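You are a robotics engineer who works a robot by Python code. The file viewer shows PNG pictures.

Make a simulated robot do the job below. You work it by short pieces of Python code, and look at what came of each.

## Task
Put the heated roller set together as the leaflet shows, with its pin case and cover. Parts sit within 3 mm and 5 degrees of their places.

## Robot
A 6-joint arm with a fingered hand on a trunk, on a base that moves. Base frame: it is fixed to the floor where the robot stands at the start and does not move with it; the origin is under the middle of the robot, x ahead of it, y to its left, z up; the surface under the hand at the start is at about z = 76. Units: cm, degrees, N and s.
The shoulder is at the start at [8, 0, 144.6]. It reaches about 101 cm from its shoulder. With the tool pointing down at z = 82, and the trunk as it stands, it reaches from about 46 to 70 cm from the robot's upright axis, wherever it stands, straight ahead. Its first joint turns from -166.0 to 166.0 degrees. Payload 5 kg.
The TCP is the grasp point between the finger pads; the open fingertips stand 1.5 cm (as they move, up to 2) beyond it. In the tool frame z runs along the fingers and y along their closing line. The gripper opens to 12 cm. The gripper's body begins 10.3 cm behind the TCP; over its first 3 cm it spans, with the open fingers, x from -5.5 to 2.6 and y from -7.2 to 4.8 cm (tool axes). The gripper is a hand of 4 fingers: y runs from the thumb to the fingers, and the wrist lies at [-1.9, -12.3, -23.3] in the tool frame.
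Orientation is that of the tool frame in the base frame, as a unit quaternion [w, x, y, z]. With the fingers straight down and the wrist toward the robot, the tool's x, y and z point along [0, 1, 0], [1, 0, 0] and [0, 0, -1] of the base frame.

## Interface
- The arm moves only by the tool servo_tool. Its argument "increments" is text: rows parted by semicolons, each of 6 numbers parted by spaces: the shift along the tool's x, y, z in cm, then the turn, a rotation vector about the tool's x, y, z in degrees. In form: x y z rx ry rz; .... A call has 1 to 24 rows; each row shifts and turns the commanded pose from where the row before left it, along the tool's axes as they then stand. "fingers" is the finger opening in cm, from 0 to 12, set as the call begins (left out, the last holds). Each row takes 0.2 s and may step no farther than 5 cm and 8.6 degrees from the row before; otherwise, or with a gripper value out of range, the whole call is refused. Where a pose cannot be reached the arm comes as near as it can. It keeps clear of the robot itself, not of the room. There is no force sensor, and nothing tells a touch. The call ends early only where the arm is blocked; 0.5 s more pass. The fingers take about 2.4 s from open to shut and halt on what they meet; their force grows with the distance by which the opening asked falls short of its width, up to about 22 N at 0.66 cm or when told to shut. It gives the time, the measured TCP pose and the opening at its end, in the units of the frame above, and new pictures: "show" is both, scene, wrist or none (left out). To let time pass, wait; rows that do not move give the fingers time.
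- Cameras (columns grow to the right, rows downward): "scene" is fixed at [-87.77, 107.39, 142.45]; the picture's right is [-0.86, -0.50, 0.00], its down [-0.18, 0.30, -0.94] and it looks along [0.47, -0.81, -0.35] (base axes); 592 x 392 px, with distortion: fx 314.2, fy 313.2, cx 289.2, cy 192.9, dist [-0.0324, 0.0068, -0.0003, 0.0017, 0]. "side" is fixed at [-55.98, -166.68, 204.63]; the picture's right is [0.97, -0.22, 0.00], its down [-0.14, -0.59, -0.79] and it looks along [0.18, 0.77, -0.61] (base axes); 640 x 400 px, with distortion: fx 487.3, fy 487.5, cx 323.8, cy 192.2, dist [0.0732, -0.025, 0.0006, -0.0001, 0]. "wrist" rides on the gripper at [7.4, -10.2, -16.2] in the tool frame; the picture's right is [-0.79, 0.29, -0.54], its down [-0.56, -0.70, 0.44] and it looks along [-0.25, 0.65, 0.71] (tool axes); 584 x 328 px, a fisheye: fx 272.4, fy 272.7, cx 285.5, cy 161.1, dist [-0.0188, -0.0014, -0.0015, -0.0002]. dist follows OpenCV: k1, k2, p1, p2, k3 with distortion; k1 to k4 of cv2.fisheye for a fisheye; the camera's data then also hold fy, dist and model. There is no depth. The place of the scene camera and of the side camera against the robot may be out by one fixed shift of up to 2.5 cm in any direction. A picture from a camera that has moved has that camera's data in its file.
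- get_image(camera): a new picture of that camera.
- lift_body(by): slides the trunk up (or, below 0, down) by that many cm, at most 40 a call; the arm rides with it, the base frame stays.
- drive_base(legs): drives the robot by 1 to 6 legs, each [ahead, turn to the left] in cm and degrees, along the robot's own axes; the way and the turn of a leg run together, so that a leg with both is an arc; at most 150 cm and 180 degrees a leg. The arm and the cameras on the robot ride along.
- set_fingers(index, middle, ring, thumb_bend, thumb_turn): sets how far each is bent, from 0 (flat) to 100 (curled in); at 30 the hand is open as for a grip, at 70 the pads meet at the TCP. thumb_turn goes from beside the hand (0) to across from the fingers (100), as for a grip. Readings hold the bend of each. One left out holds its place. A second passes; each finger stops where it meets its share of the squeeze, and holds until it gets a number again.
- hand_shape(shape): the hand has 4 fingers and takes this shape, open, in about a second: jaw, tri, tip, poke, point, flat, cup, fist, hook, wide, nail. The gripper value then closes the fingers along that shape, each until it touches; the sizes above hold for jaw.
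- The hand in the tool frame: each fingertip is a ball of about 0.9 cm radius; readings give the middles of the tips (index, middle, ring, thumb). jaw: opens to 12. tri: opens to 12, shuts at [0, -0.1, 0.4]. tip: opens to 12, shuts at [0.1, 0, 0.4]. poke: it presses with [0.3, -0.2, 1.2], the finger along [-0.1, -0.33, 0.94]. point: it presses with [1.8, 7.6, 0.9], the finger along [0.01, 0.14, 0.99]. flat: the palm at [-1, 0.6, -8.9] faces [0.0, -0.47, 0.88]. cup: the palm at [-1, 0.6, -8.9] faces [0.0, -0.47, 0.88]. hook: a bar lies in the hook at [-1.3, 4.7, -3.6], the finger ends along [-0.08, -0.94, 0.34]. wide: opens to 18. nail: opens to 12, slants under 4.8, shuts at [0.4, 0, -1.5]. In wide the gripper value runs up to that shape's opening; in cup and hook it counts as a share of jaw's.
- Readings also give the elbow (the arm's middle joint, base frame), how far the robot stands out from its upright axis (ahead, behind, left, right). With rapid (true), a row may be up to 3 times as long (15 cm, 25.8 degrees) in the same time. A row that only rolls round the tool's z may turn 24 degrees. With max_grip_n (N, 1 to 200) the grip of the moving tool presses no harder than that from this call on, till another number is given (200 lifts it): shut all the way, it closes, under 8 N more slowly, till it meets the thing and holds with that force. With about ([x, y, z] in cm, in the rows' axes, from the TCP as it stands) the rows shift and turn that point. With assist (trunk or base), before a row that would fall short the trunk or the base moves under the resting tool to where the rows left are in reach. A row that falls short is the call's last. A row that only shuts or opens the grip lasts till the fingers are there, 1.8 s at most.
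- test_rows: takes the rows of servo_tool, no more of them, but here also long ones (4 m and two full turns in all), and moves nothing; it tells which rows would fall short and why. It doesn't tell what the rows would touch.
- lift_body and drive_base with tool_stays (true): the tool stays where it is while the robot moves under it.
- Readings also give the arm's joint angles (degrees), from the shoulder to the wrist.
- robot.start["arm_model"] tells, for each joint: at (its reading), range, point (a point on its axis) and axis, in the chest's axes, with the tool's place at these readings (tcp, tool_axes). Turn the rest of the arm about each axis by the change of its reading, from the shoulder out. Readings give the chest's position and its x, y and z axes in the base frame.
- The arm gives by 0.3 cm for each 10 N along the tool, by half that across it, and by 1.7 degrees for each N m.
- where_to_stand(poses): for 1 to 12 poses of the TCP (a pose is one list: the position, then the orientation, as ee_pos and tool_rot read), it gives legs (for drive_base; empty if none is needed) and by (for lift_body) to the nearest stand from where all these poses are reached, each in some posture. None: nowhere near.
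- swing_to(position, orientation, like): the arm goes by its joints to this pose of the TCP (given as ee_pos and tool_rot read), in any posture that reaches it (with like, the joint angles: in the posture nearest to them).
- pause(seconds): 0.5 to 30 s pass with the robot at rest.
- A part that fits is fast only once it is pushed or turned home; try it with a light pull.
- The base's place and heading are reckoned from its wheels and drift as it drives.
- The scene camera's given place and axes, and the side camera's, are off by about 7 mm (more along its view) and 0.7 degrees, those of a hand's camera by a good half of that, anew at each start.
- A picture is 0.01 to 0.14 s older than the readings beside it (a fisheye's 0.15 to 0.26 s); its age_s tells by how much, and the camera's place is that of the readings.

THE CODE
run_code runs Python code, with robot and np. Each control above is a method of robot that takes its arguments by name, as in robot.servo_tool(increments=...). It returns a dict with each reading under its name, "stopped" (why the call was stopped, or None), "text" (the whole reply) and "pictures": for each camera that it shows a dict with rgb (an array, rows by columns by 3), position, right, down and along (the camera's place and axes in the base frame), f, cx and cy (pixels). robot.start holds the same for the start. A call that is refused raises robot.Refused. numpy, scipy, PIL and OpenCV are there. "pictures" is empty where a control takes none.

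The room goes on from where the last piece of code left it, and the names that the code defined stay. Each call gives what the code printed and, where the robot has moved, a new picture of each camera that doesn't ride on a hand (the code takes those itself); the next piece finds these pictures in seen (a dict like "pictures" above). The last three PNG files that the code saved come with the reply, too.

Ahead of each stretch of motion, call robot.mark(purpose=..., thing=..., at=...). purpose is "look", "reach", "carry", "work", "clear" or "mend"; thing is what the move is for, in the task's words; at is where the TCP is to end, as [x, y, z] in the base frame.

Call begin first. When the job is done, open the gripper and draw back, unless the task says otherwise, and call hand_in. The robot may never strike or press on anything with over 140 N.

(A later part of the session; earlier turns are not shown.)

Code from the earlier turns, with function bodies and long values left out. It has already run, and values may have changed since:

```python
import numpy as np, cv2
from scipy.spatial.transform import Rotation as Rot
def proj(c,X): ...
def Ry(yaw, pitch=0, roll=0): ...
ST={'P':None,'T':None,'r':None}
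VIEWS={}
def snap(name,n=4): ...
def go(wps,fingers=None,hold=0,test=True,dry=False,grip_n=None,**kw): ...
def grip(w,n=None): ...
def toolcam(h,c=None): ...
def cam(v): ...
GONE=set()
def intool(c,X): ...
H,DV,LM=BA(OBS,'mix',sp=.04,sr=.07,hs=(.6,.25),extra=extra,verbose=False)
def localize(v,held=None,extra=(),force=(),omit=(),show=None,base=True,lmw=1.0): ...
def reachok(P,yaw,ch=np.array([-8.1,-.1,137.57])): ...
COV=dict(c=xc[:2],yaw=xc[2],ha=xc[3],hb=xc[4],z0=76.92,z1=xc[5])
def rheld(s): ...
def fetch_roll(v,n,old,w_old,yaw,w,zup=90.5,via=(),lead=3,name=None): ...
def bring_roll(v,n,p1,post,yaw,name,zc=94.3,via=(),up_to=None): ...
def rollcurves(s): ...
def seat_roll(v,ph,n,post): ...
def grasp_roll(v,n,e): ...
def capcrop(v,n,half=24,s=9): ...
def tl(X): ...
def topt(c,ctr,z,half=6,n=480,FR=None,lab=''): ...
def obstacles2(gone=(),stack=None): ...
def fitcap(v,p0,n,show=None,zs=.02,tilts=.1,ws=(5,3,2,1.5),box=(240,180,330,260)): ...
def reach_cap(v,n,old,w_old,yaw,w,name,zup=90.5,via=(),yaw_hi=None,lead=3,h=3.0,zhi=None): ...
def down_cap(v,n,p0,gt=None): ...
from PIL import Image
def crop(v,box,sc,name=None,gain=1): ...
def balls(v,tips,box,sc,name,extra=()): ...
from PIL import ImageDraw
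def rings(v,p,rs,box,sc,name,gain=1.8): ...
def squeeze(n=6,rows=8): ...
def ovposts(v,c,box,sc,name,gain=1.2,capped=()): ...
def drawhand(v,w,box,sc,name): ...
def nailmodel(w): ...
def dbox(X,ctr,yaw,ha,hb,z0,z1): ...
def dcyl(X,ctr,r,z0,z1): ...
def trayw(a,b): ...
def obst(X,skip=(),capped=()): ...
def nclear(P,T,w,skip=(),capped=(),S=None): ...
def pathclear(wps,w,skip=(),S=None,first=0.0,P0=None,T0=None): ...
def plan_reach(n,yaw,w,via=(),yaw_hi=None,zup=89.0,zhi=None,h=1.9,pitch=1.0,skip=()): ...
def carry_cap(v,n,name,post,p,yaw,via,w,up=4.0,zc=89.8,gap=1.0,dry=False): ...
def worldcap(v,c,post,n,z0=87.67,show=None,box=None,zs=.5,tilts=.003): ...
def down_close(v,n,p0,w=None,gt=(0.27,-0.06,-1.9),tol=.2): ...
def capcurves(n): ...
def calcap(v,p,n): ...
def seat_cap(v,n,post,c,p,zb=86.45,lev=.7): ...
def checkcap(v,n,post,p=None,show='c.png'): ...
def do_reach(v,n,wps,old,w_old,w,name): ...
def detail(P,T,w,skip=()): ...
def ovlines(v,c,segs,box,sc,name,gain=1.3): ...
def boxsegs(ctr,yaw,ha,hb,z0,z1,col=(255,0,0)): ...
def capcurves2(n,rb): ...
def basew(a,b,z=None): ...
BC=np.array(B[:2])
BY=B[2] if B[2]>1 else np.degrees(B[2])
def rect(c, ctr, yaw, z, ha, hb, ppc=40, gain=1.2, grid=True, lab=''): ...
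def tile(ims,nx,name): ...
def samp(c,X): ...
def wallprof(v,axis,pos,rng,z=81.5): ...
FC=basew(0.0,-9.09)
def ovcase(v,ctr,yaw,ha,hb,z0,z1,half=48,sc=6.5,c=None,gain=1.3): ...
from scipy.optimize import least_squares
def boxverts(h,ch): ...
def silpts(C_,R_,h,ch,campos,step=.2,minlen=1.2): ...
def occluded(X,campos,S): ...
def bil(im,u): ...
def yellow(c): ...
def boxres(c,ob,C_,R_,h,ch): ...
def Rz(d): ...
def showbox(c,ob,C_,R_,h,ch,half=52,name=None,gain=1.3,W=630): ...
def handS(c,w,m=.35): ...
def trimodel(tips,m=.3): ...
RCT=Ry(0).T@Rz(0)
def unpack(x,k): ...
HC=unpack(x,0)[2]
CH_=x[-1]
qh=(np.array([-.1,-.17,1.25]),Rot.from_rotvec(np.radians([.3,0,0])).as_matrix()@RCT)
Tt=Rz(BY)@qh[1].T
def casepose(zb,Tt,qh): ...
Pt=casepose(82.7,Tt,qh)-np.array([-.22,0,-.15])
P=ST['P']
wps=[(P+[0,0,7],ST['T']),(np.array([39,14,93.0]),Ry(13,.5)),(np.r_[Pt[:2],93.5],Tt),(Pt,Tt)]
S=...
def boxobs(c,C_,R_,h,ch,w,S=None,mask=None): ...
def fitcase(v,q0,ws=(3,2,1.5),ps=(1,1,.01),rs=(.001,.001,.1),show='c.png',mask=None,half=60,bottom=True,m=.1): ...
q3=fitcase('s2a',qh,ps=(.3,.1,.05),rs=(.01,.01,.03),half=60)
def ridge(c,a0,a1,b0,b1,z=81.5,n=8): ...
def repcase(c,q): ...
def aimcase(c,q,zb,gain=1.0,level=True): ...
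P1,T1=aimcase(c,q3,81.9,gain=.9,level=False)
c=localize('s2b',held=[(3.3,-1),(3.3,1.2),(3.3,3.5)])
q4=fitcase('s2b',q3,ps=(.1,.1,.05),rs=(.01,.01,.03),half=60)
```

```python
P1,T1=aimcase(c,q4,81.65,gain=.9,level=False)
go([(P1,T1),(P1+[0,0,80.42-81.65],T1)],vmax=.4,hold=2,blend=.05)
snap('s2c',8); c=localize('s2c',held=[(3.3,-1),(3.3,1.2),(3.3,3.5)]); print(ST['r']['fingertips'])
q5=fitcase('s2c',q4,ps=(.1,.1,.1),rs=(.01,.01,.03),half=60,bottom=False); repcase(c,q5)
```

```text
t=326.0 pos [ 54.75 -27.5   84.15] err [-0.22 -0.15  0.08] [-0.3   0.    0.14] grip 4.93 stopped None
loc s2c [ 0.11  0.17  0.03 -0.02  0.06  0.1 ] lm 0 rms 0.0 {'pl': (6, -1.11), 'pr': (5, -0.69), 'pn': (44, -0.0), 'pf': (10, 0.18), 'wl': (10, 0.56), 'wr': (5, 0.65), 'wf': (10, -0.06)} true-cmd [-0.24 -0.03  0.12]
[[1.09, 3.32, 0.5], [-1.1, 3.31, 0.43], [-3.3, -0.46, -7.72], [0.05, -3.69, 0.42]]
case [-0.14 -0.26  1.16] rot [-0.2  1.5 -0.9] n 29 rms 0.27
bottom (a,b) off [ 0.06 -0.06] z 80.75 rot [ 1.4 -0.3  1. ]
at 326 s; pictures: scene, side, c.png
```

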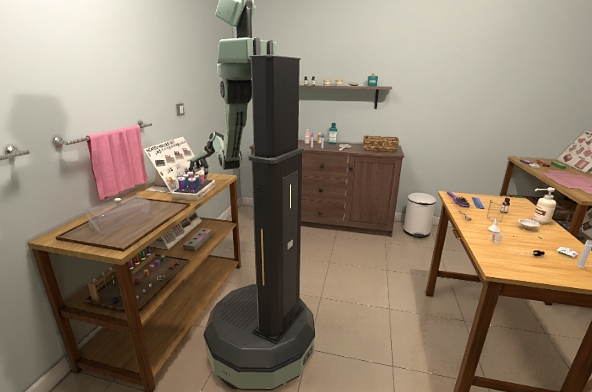

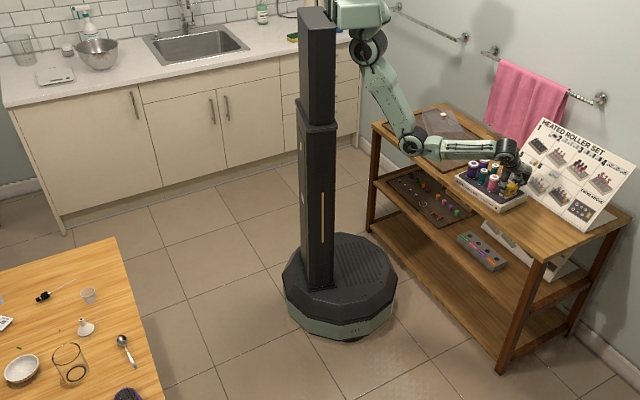

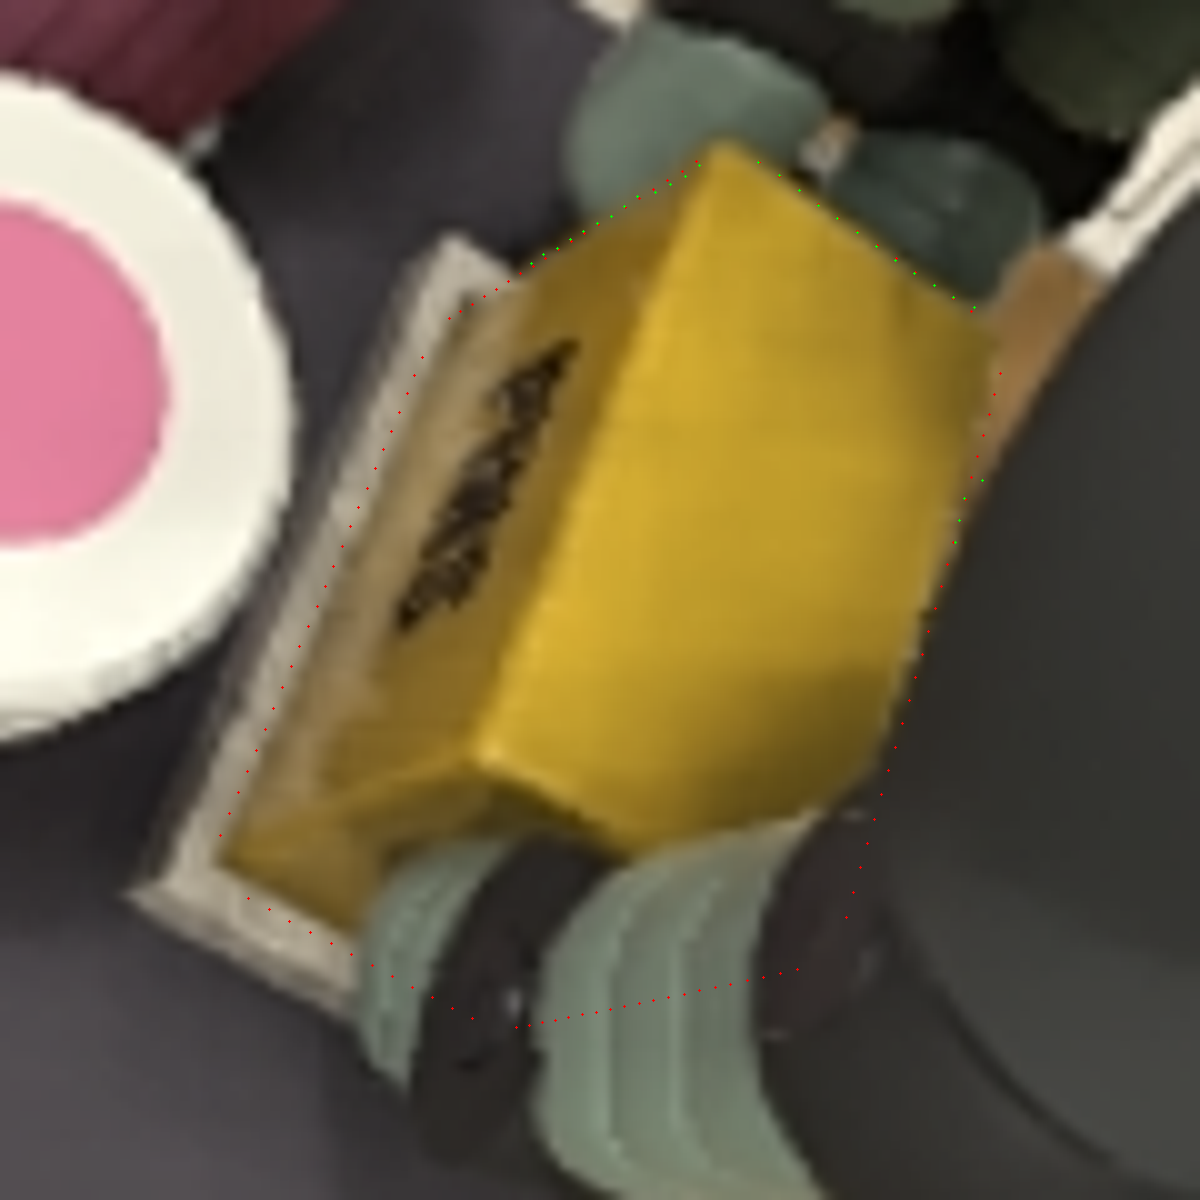

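```python
KN=np.array([50.56,29.68,87.2]); vs=[]
for v in VIEWS:
    try: cc=cam(v)
    except Exception as e: continue
    u=proj(cc,KN[None])[0]; d=KN-cc['position']
    if 25<u[0]<560 and 20<u[1]<310 and np.linalg.norm(d)<45 and d@cc['along']>0: vs.append(v); print(v,u.round(),np.linalg.norm(d).round(1),np.degrees(np.arcsin(-d[2]/np.linalg.norm(d))).round(),end='; ')
def sideview(v,X0,hw=3.2,z0=84,z1=90,ppc=64,gain=1.2):
    cc=cam(v); d=X0[:2]-cc['position'][:2]; d/=np.linalg.norm(d); s=np.array([d[1],-d[0]])
    A_,Z_=np.meshgrid(np.arange(-hw,hw,1/ppc),np.arange(z1,z0,-1/ppc)); X=np.stack([X0[0]+A_*s[0],X0[1]+A_*s[1],Z_],-1)
    im=Image.fromarray(np.clip(samp(cc,X)*gain,0,255).astype(np.uint8)); dd=ImageDraw.Draw(im)
    for z in range(z0+1,z1):
        for a in range(-3,4): x,y=(a+hw)*ppc,(z1-z)*ppc; dd.ellipse([x-1,y-1,x+1,y+1],fill=(255,0,0))
    dd.text((3,3),v,fill=(255,255,0)); return im
el={v:-(KN-cam(v)['position'])[2]/np.linalg.norm(KN-cam(v)['position']) for v in vs}
vv=sorted(vs,key=el.get)[:9]
tile([sideview(v,KN) for v in vv],3,'a.png')
```

```text
v2 [358. 265.] 44.8 41.0; vA [259. 150.] 36.2 48.0; vB [116.  26.] 39.7 37.0; g1a [157.  42.] 27.2 39.0; g2a [48. 52.] 24.1 41.0; r3a [357. 114.] 32.0 27.0; r3b [383.  97.] 30.6 21.0; r3c [384.  97.] 30.7 21.0; r5a [174.  26.] 25.0 35.0; n6a [441. 265.] 36.8 13.0; n6b [478. 257.] 36.1 6.0; n6c [480. 263.] 35.8 6.0; n6d [479. 261.] 35.8 6.0; n6e [437. 271.] 36.9 15.0; n6f [437. 271.] 36.9 15.0; s1a [392. 142.] 35.6 24.0; s1b [424. 122.] 33.6 16.0; s1c [424. 122.] 33.6 16.0;
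at 326 s; pictures: a.png
```

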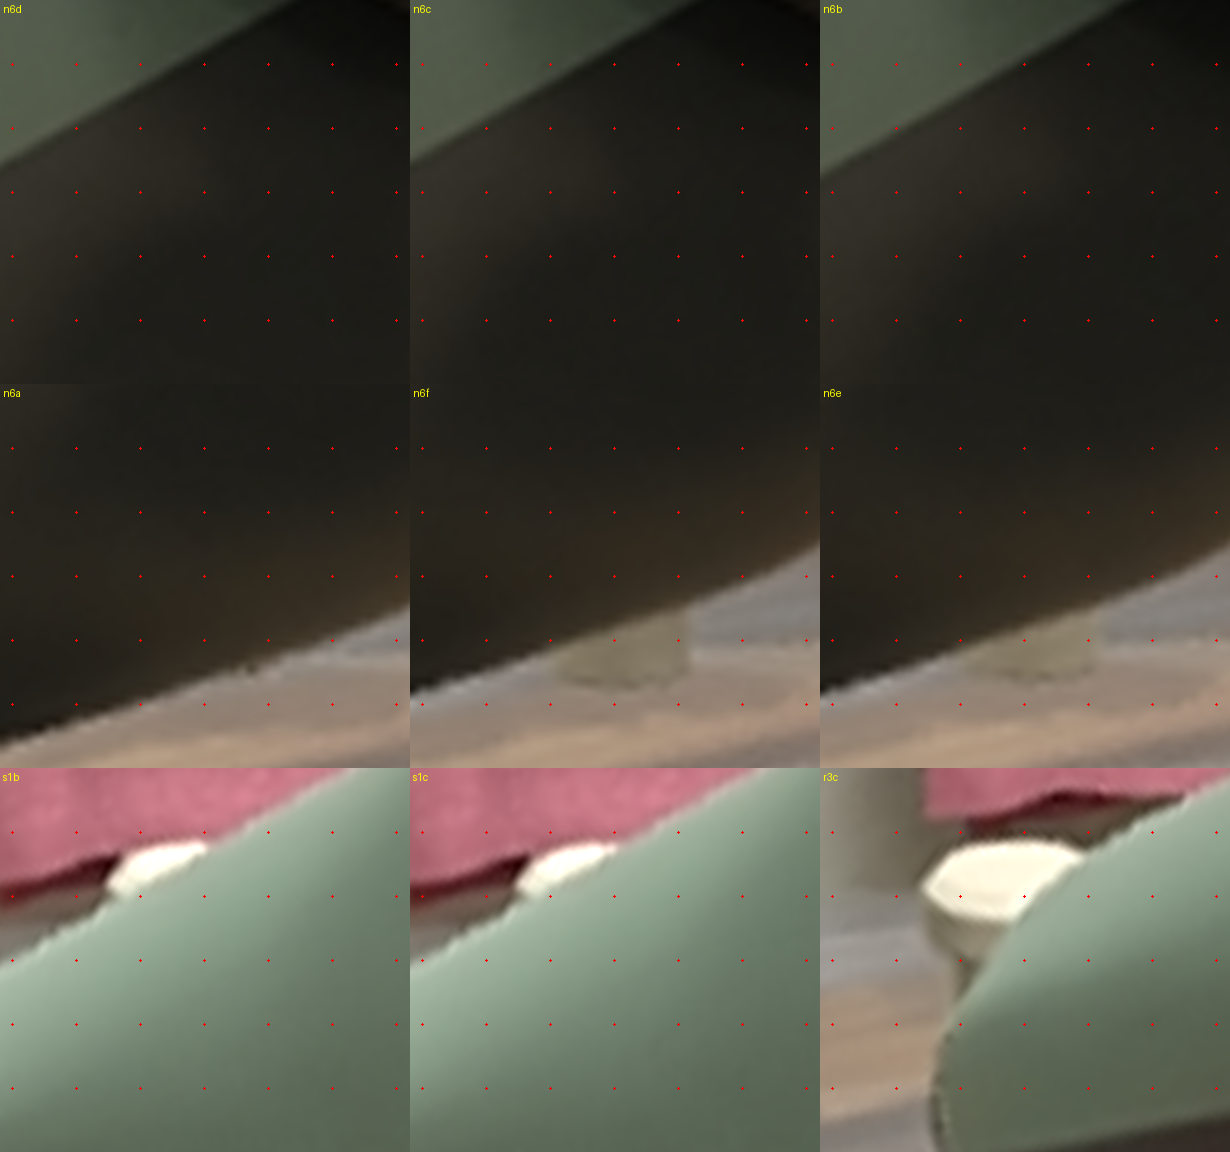

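```python
tile([sideview(v,KN,z0=83,z1=91) for v in ['r5a','g1a','g2a','vA','r3a','vB']],3,'a.png')
crop('k2l',(0,0,584,328),2,'b.png',gain=1.1)
```

```text
at 326 s; pictures: a.png, b.png
```

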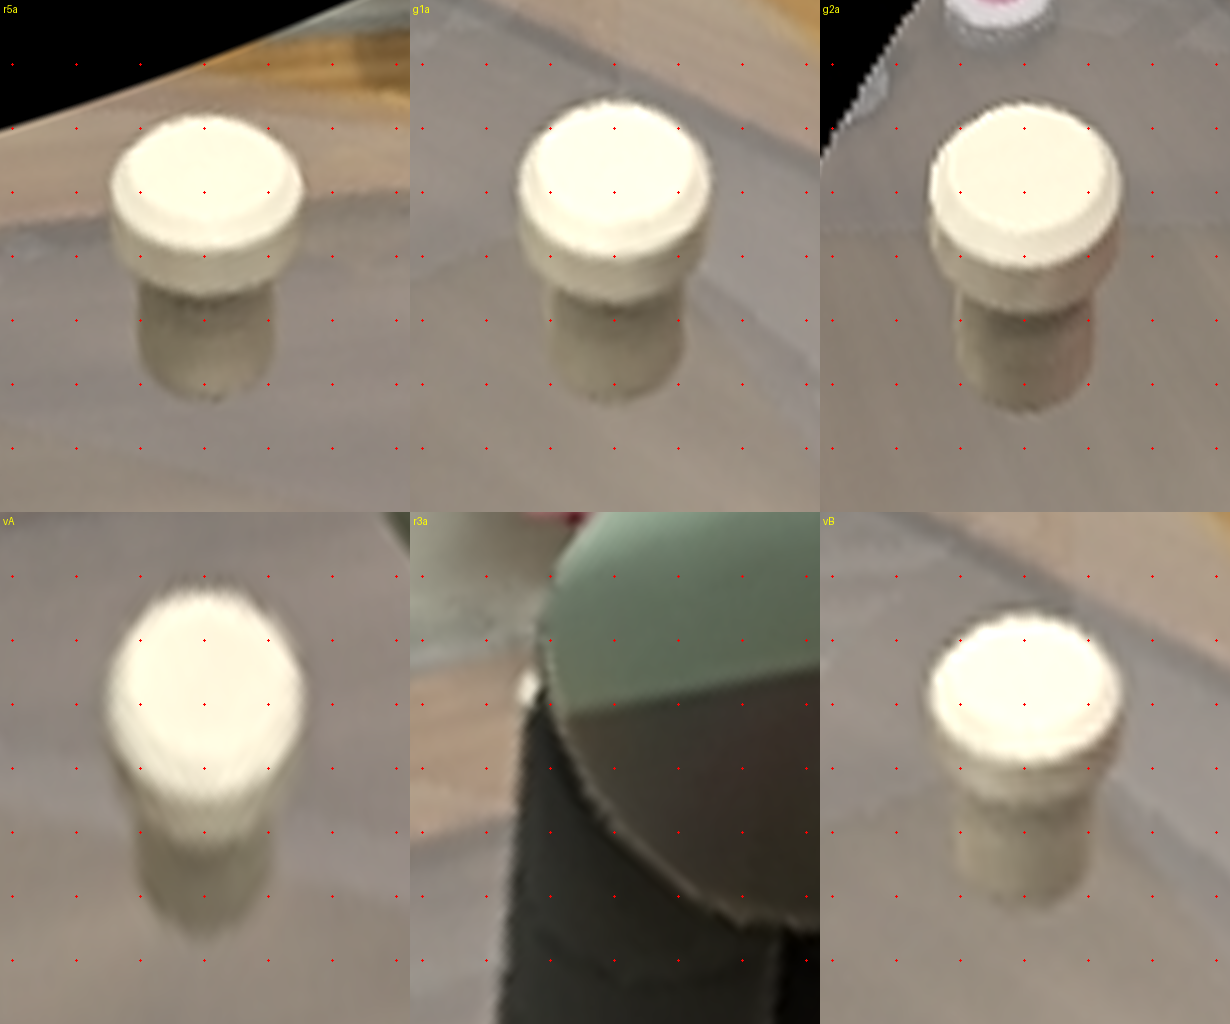

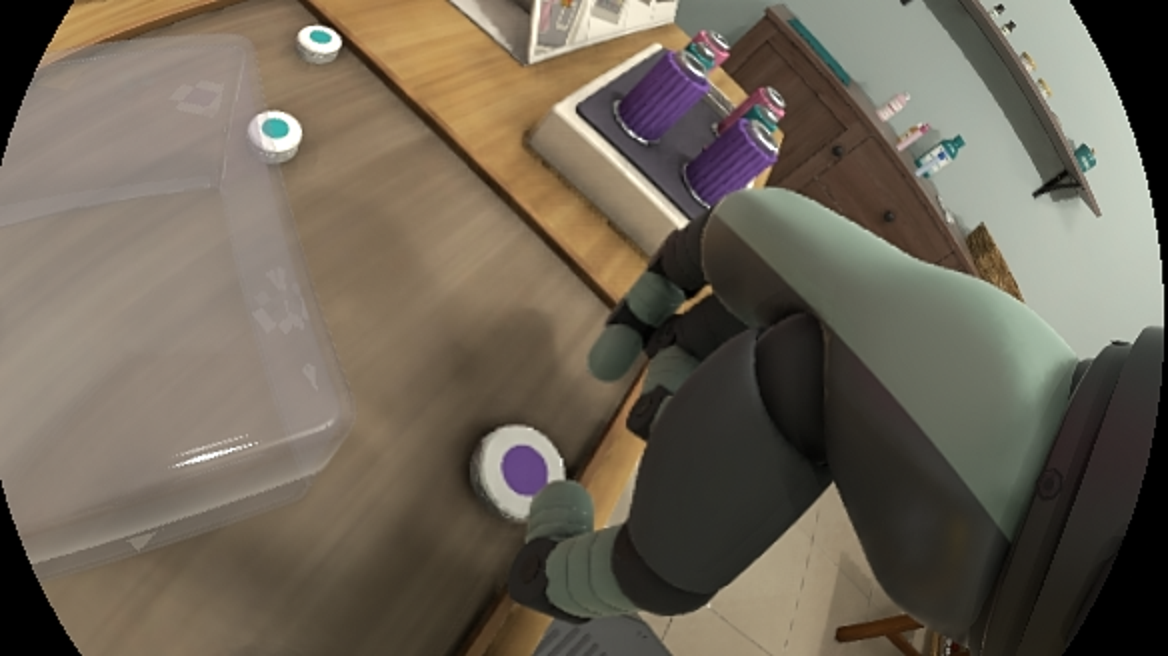

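```python
def covpts(ha=7.31,hb=12.32,rc=.8,n=200):
    pts=[]
    for (sa,sb),a0 in zip([(1,1),(-1,1),(-1,-1),(1,-1)],[0,90,180,270]):
        for t in np.radians(np.linspace(a0,a0+90,5)): pts.append([sa*(ha-rc)+rc*np.cos(t),sb*(hb-rc)+rc*np.sin(t)])
    pts=np.array(pts+[pts[0]]); L_=np.r_[0,np.cumsum(np.linalg.norm(np.diff(pts,axis=0),axis=1))]; s=np.linspace(0,L_[-1],n)
    return np.c_[np.interp(s,L_,pts[:,0]),np.interp(s,L_,pts[:,1])]
ims=[]
for dy in (-40,-20,0,20,40,60):
    tc=toolcam(H,VIEWS['p1a']); im=crop('p1a',(0,0,584,328),1,gain=.9); d=ImageDraw.Draw(im); T=Ry(dy,1.5)
    for z,col in [(76.92,(0,255,0)),(85.5,(255,0,0))]:
        X=(np.c_[covpts(),np.full(200,z)]-[0,0,87.15])@T
        for u in proj(tc,X): d.ellipse([u[0]-1,u[1]-1,u[0]+1,u[1]+1],fill=col)
    d.text((3,3),str(dy),fill=(255,255,0)); ims.append(im)
    print(dy,reachok(np.r_[KN[:2],87.1],dy-9.6),reachok(np.r_[KN[:2],99.5],dy-9.6),reachok(np.r_[BC,99.5],dy+19.5),reachok(np.r_[BC,90],dy+19.5))
tile(ims,2,'a.png')
```

```text
-40 True False True True
-20 True True True True
0 True True True True
20 True True True True
40 True True False True
60 True True False False
at 326 s; pictures: a.png
```

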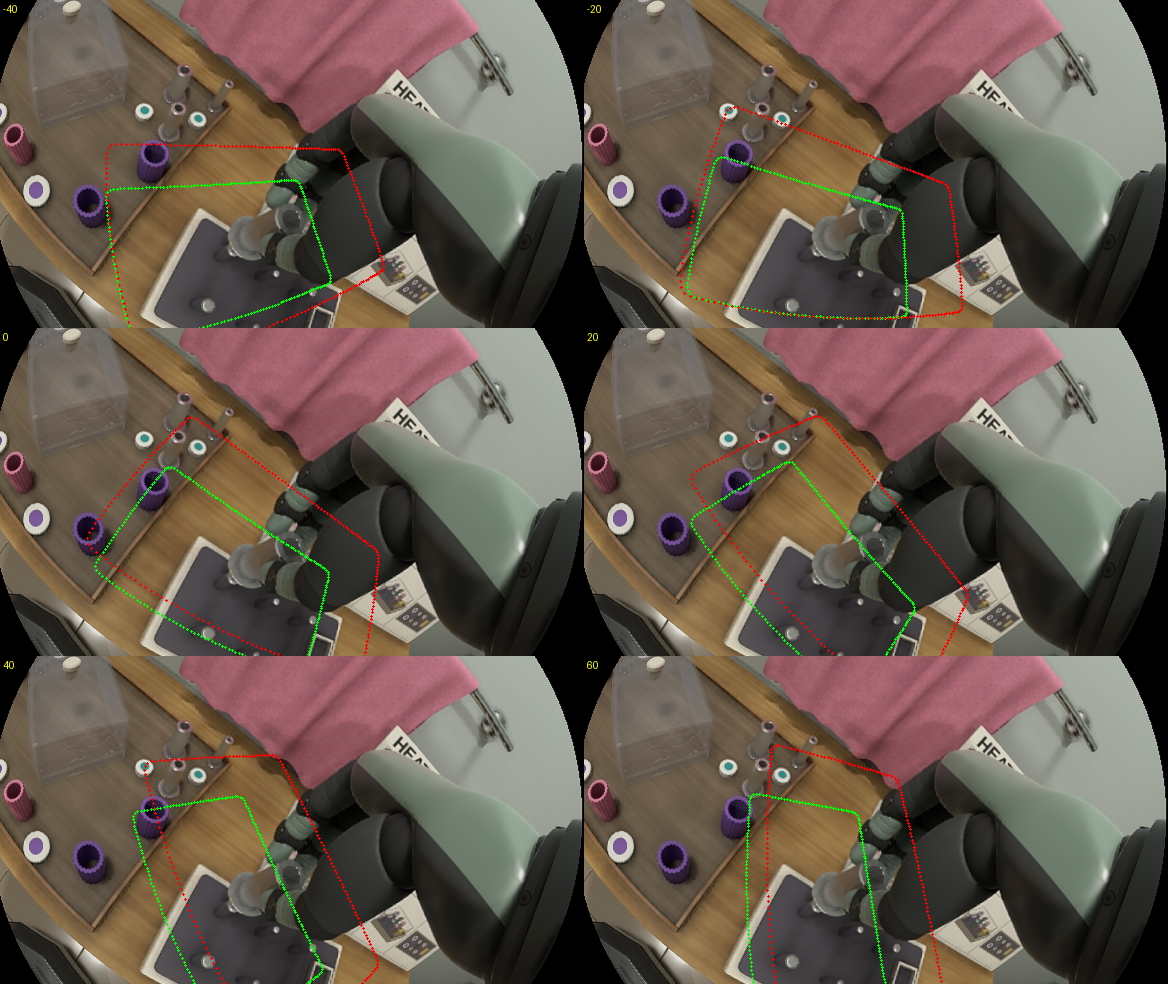

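```python
P=ST['P']; robot.mark(purpose='clear',thing='pin case',at=[float(P[0]),float(P[1]),92.0]); grip(6.4)
snap('s2d',8); c=localize('s2d',held=[(3.3,-1),(3.3,1.2),(3.3,3.5)])
q6=fitcase('s2d',(intool(c,np.r_[FC,80.62+HC[2]]),c['Tt'].T@Rz(BY)),ps=(.1,.1,.2),rs=(.01,.01,.03),half=60,bottom=False); repcase(c,q6)
Tk=Ry(-9.6,1.5); Ph=np.r_[KN[:2],91.0]-Tk@[0,-.2,0]*[1,1,0]-np.array([-.18,0,-.15])
wps=[(np.r_[P[:2],92.5],ST['T']),(np.array([52,12,94.0]),Ry(0,1.5)),(Ph+[0,0,2.5],Tk),(Ph,Tk)]
S=trimodel(ST['r']['fingertips'],0); pathclear(wps,6,skip=['case'],S=S); go(wps,hold=3,blend=3,dry=True)
```

```text
t=327.5 pos [ 54.61 -27.27  84.  ] err [-0.36  0.08 -0.07] [-0.1   0.28  0.04] grip 6.38 stopped None
  tips [[1.06, 4.08, 0.48], [-1.12, 4.1, 0.5], [-3.31, -0.79, -6.72], [0.02, -4.29, 0.33]] [49.0, 48.0, 96.0, 49.0, 100.0]
loc s2d [ 0.01  0.1   0.04  0.04 -0.05 -0.01] lm 0 rms 0.0 {'pl': (6, -1.33), 'pr': (4, -0.62), 'pn': (44, -0.02), 'pf': (10, 0.15), 'wl': (10, 0.48), 'wr': (5, 0.42), 'wf': (10, -0.06)} true-cmd [-0.27  0.04 -0.08]
case [-0.09 -0.32  0.9 ] rot [-0.4  0.4 -0. ] n 29 rms 0.29
bottom (a,b) off [-0.    0.02] z 80.8 rot [ 0.4 -0.3  0.1]
clear [(2.17, 'pB2'), (3.66, 'pB2'), (4.51, 'knob'), (2.4, 'knob')]
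23 rows ok
at 328 s; pictures: scene, side, c.png
```

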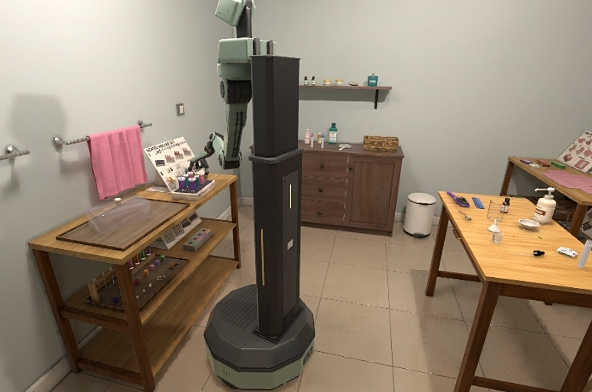

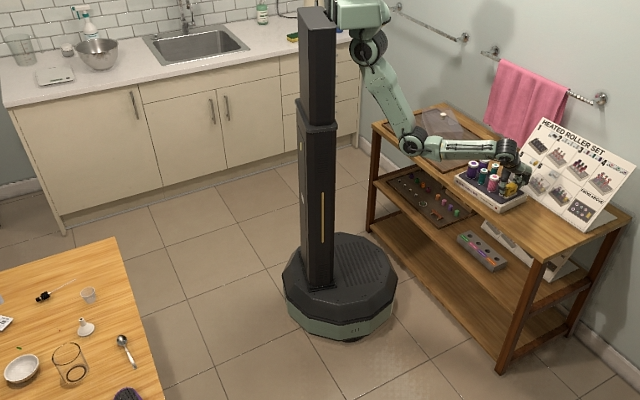

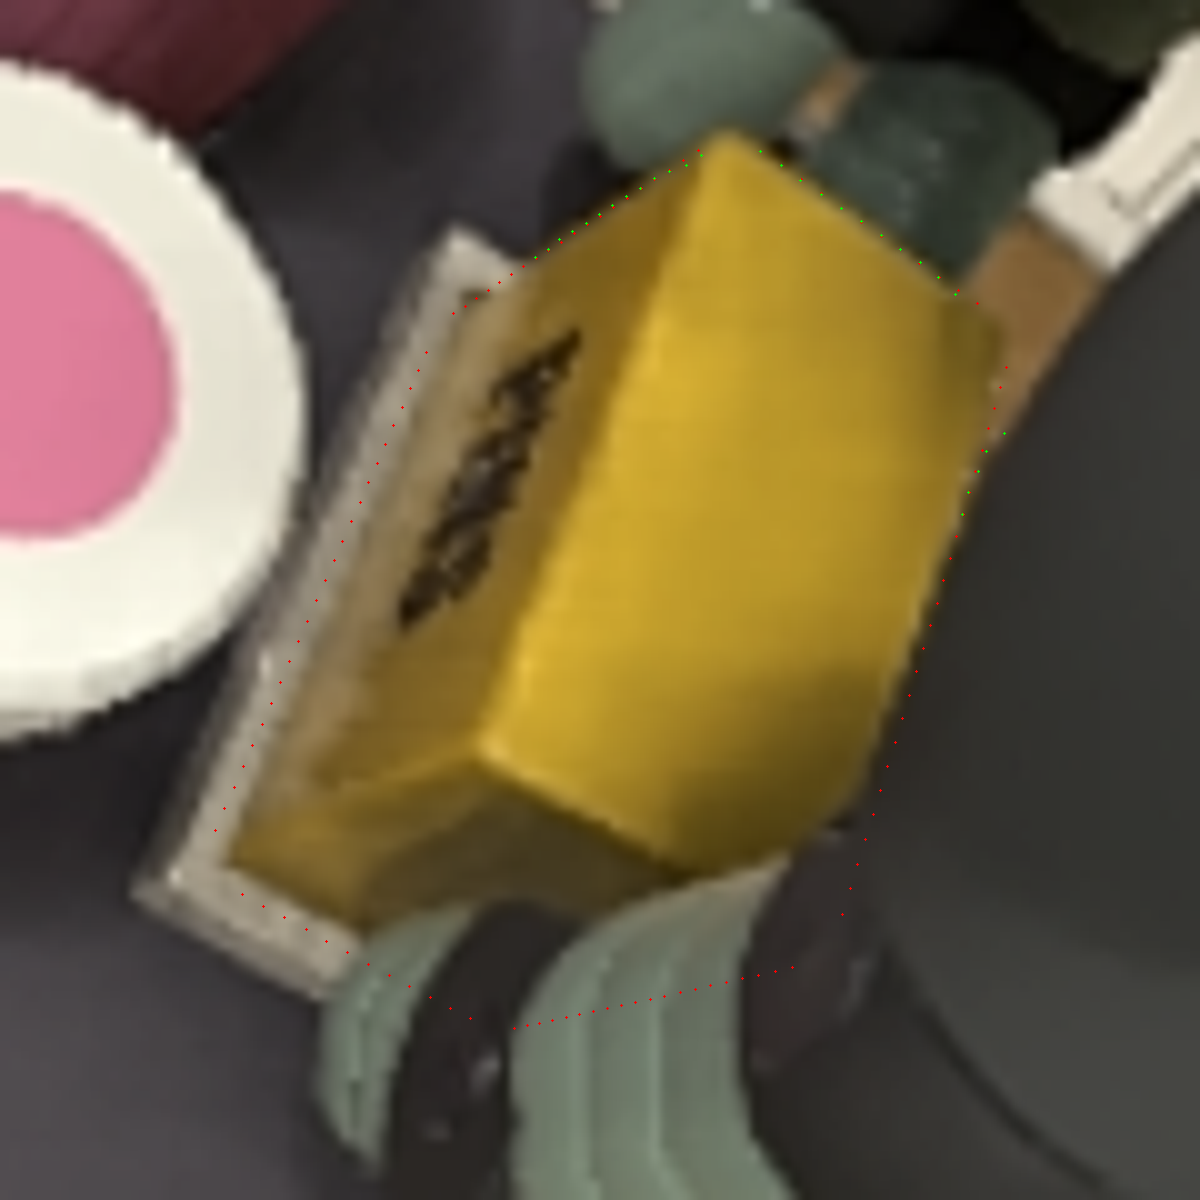

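```python
robot.mark(purpose='reach',thing='cover',at=[float(KN[0]),float(KN[1]),87.15])
go(wps,hold=3,blend=3)
snap('t1a',10); c=localize('t1a',base=False,held=[])
def covsegs(ctr,yaw,z0,h=8.58,ha=7.31,hb=12.32,R_=None):
    R_=Rz(yaw) if R_ is None else R_; p=covpts(ha,hb,n=260); O_=np.r_[ctr[:2],z0]
    return O_+np.c_[p,0*p[:,0]]@R_.T, O_+np.c_[p,h+0*p[:,0]]@R_.T
def ovcov(v,c,ctr,yaw,z0,name,box=(60,50,420,328),sc=3.5,gain=1.3,R_=None,extra=None):
    im=Image.fromarray(np.clip(VIEWS[v]['rgb']*gain,0,255).astype(np.uint8)).crop(box).resize((int((box[2]-box[0])*sc),int((box[3]-box[1])*sc)),Image.BICUBIC); d=ImageDraw.Draw(im)
    Xb,Xt=covsegs(ctr,yaw,z0,R_=R_)
    for X,col in [(Xb[::2],(0,255,0)),(Xt[::2],(255,0,0))]+([] if extra is None else [(extra,(0,128,255))]):
        for u in (proj(c,X)+.5-box[:2])*sc: d.ellipse([u[0]-.8,u[1]-.8,u[0]+.8,u[1]+.8],fill=col)
    im.save(name)
a=np.linspace(0,2*np.pi,30)
ovcov('t1a',c,COV['c'],COV['yaw'],76.92,'a.png',extra=np.c_[KN[0]+1.5*np.cos(a),KN[1]+1.5*np.sin(a),88.05+0*a])
crop('t1a',(60,50,420,328),3,'b.png',gain=1.3)
```

```text
t=332.2 pos [50.79 29.75 91.08] err [-0.15  0.1  -0.07] [ 0.24  0.42 -0.05] grip 6.38 stopped None
loc t1a [0. 0. 0. 0. 0. 0.] lm 0 rms 0.0 {} true-cmd [-0.09  0.09 -0.03]
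at 332 s; pictures: scene, side, a.png, b.png
```

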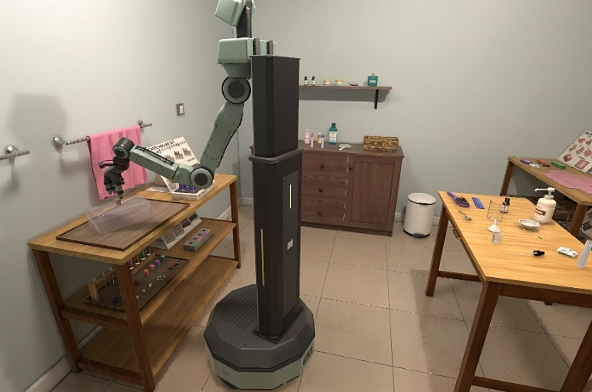

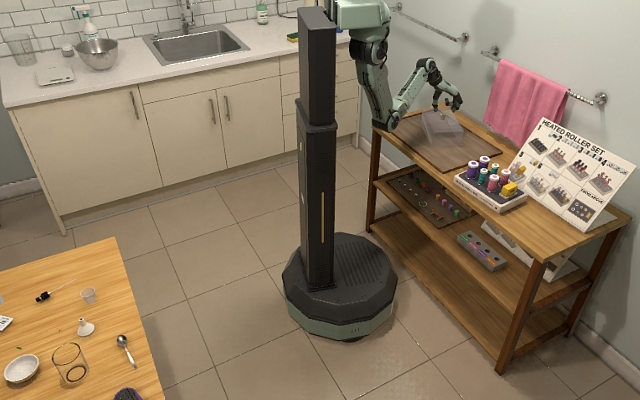

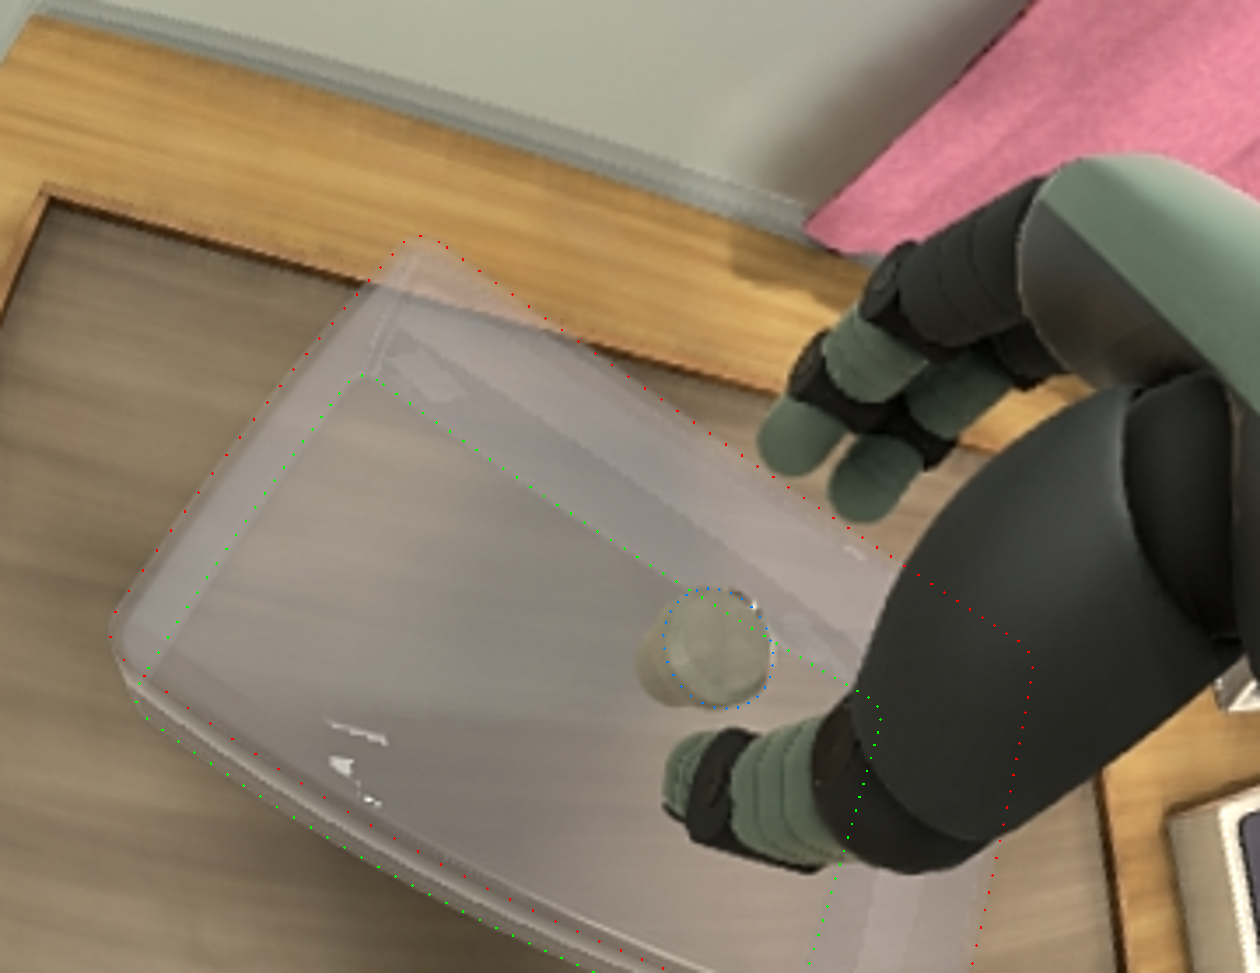

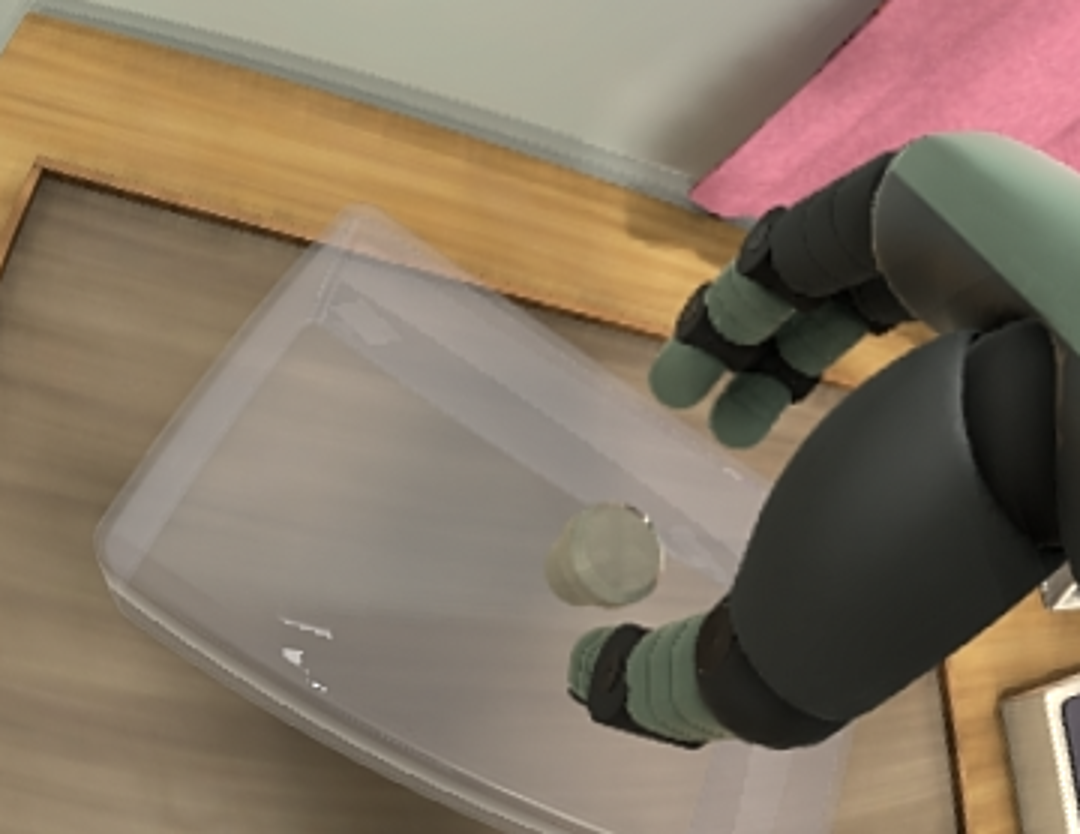

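```python
e=intool(c,np.r_[KN[:2],86.7]); print(e.round(2))
T=ST['T']; gt=np.array([0.0,-0.12,0.45]); d=T@(e-gt); P=ST['P']; print(d)
go([(P+[d[0],d[1],-1.2],T),(P+d,T)],fingers=4.0,vmax=1.1,slow_end=(.3,.5),hold=2,blend=.4)
snap('t1b',10); c=localize('t1b',base=False,held=[]); print(ST['r']['fingertips'],intool(c,np.r_[KN[:2],86.7]).round(2))
ovcov('t1b',c,COV['c'],COV['yaw'],76.92,'a.png',extra=np.c_[KN[0]+1.5*np.cos(a),KN[1]+1.5*np.sin(a),88.05+0*a])
ovcov('t1b',c,COV['c'],COV['yaw'],76.92,'b.png',box=(240,170,340,260),sc=12,gain=1.5,extra=np.r_[np.c_[KN[0]+1.5*np.cos(a),KN[1]+1.5*np.sin(a),88.05+0*a],np.c_[KN[0]+1.08*np.cos(a),KN[1]+1.08*np.sin(a),85.5+0*a]])
```

```text
[-0.12 -0.36  4.41]
[-0.15078409 -0.10111191 -3.96582617]
t=333.7 pos [50.66 29.56 87.21] err [-0.13  0.01  0.03] [ 0.32  0.33 -0.05] grip 3.92 stopped None
loc t1b [0. 0. 0. 0. 0. 0.] lm 0 rms 0.0 {} true-cmd [-0.18  0.08 -0.02]
[[1.07, 2.84, 0.55], [-1.16, 2.74, 0.55], [-3.27, -0.79, -6.63], [0.0, -3.03, 0.42]] [ 0.04 -0.06  0.46]
at 334 s; pictures: scene, side, a.png, b.png
```

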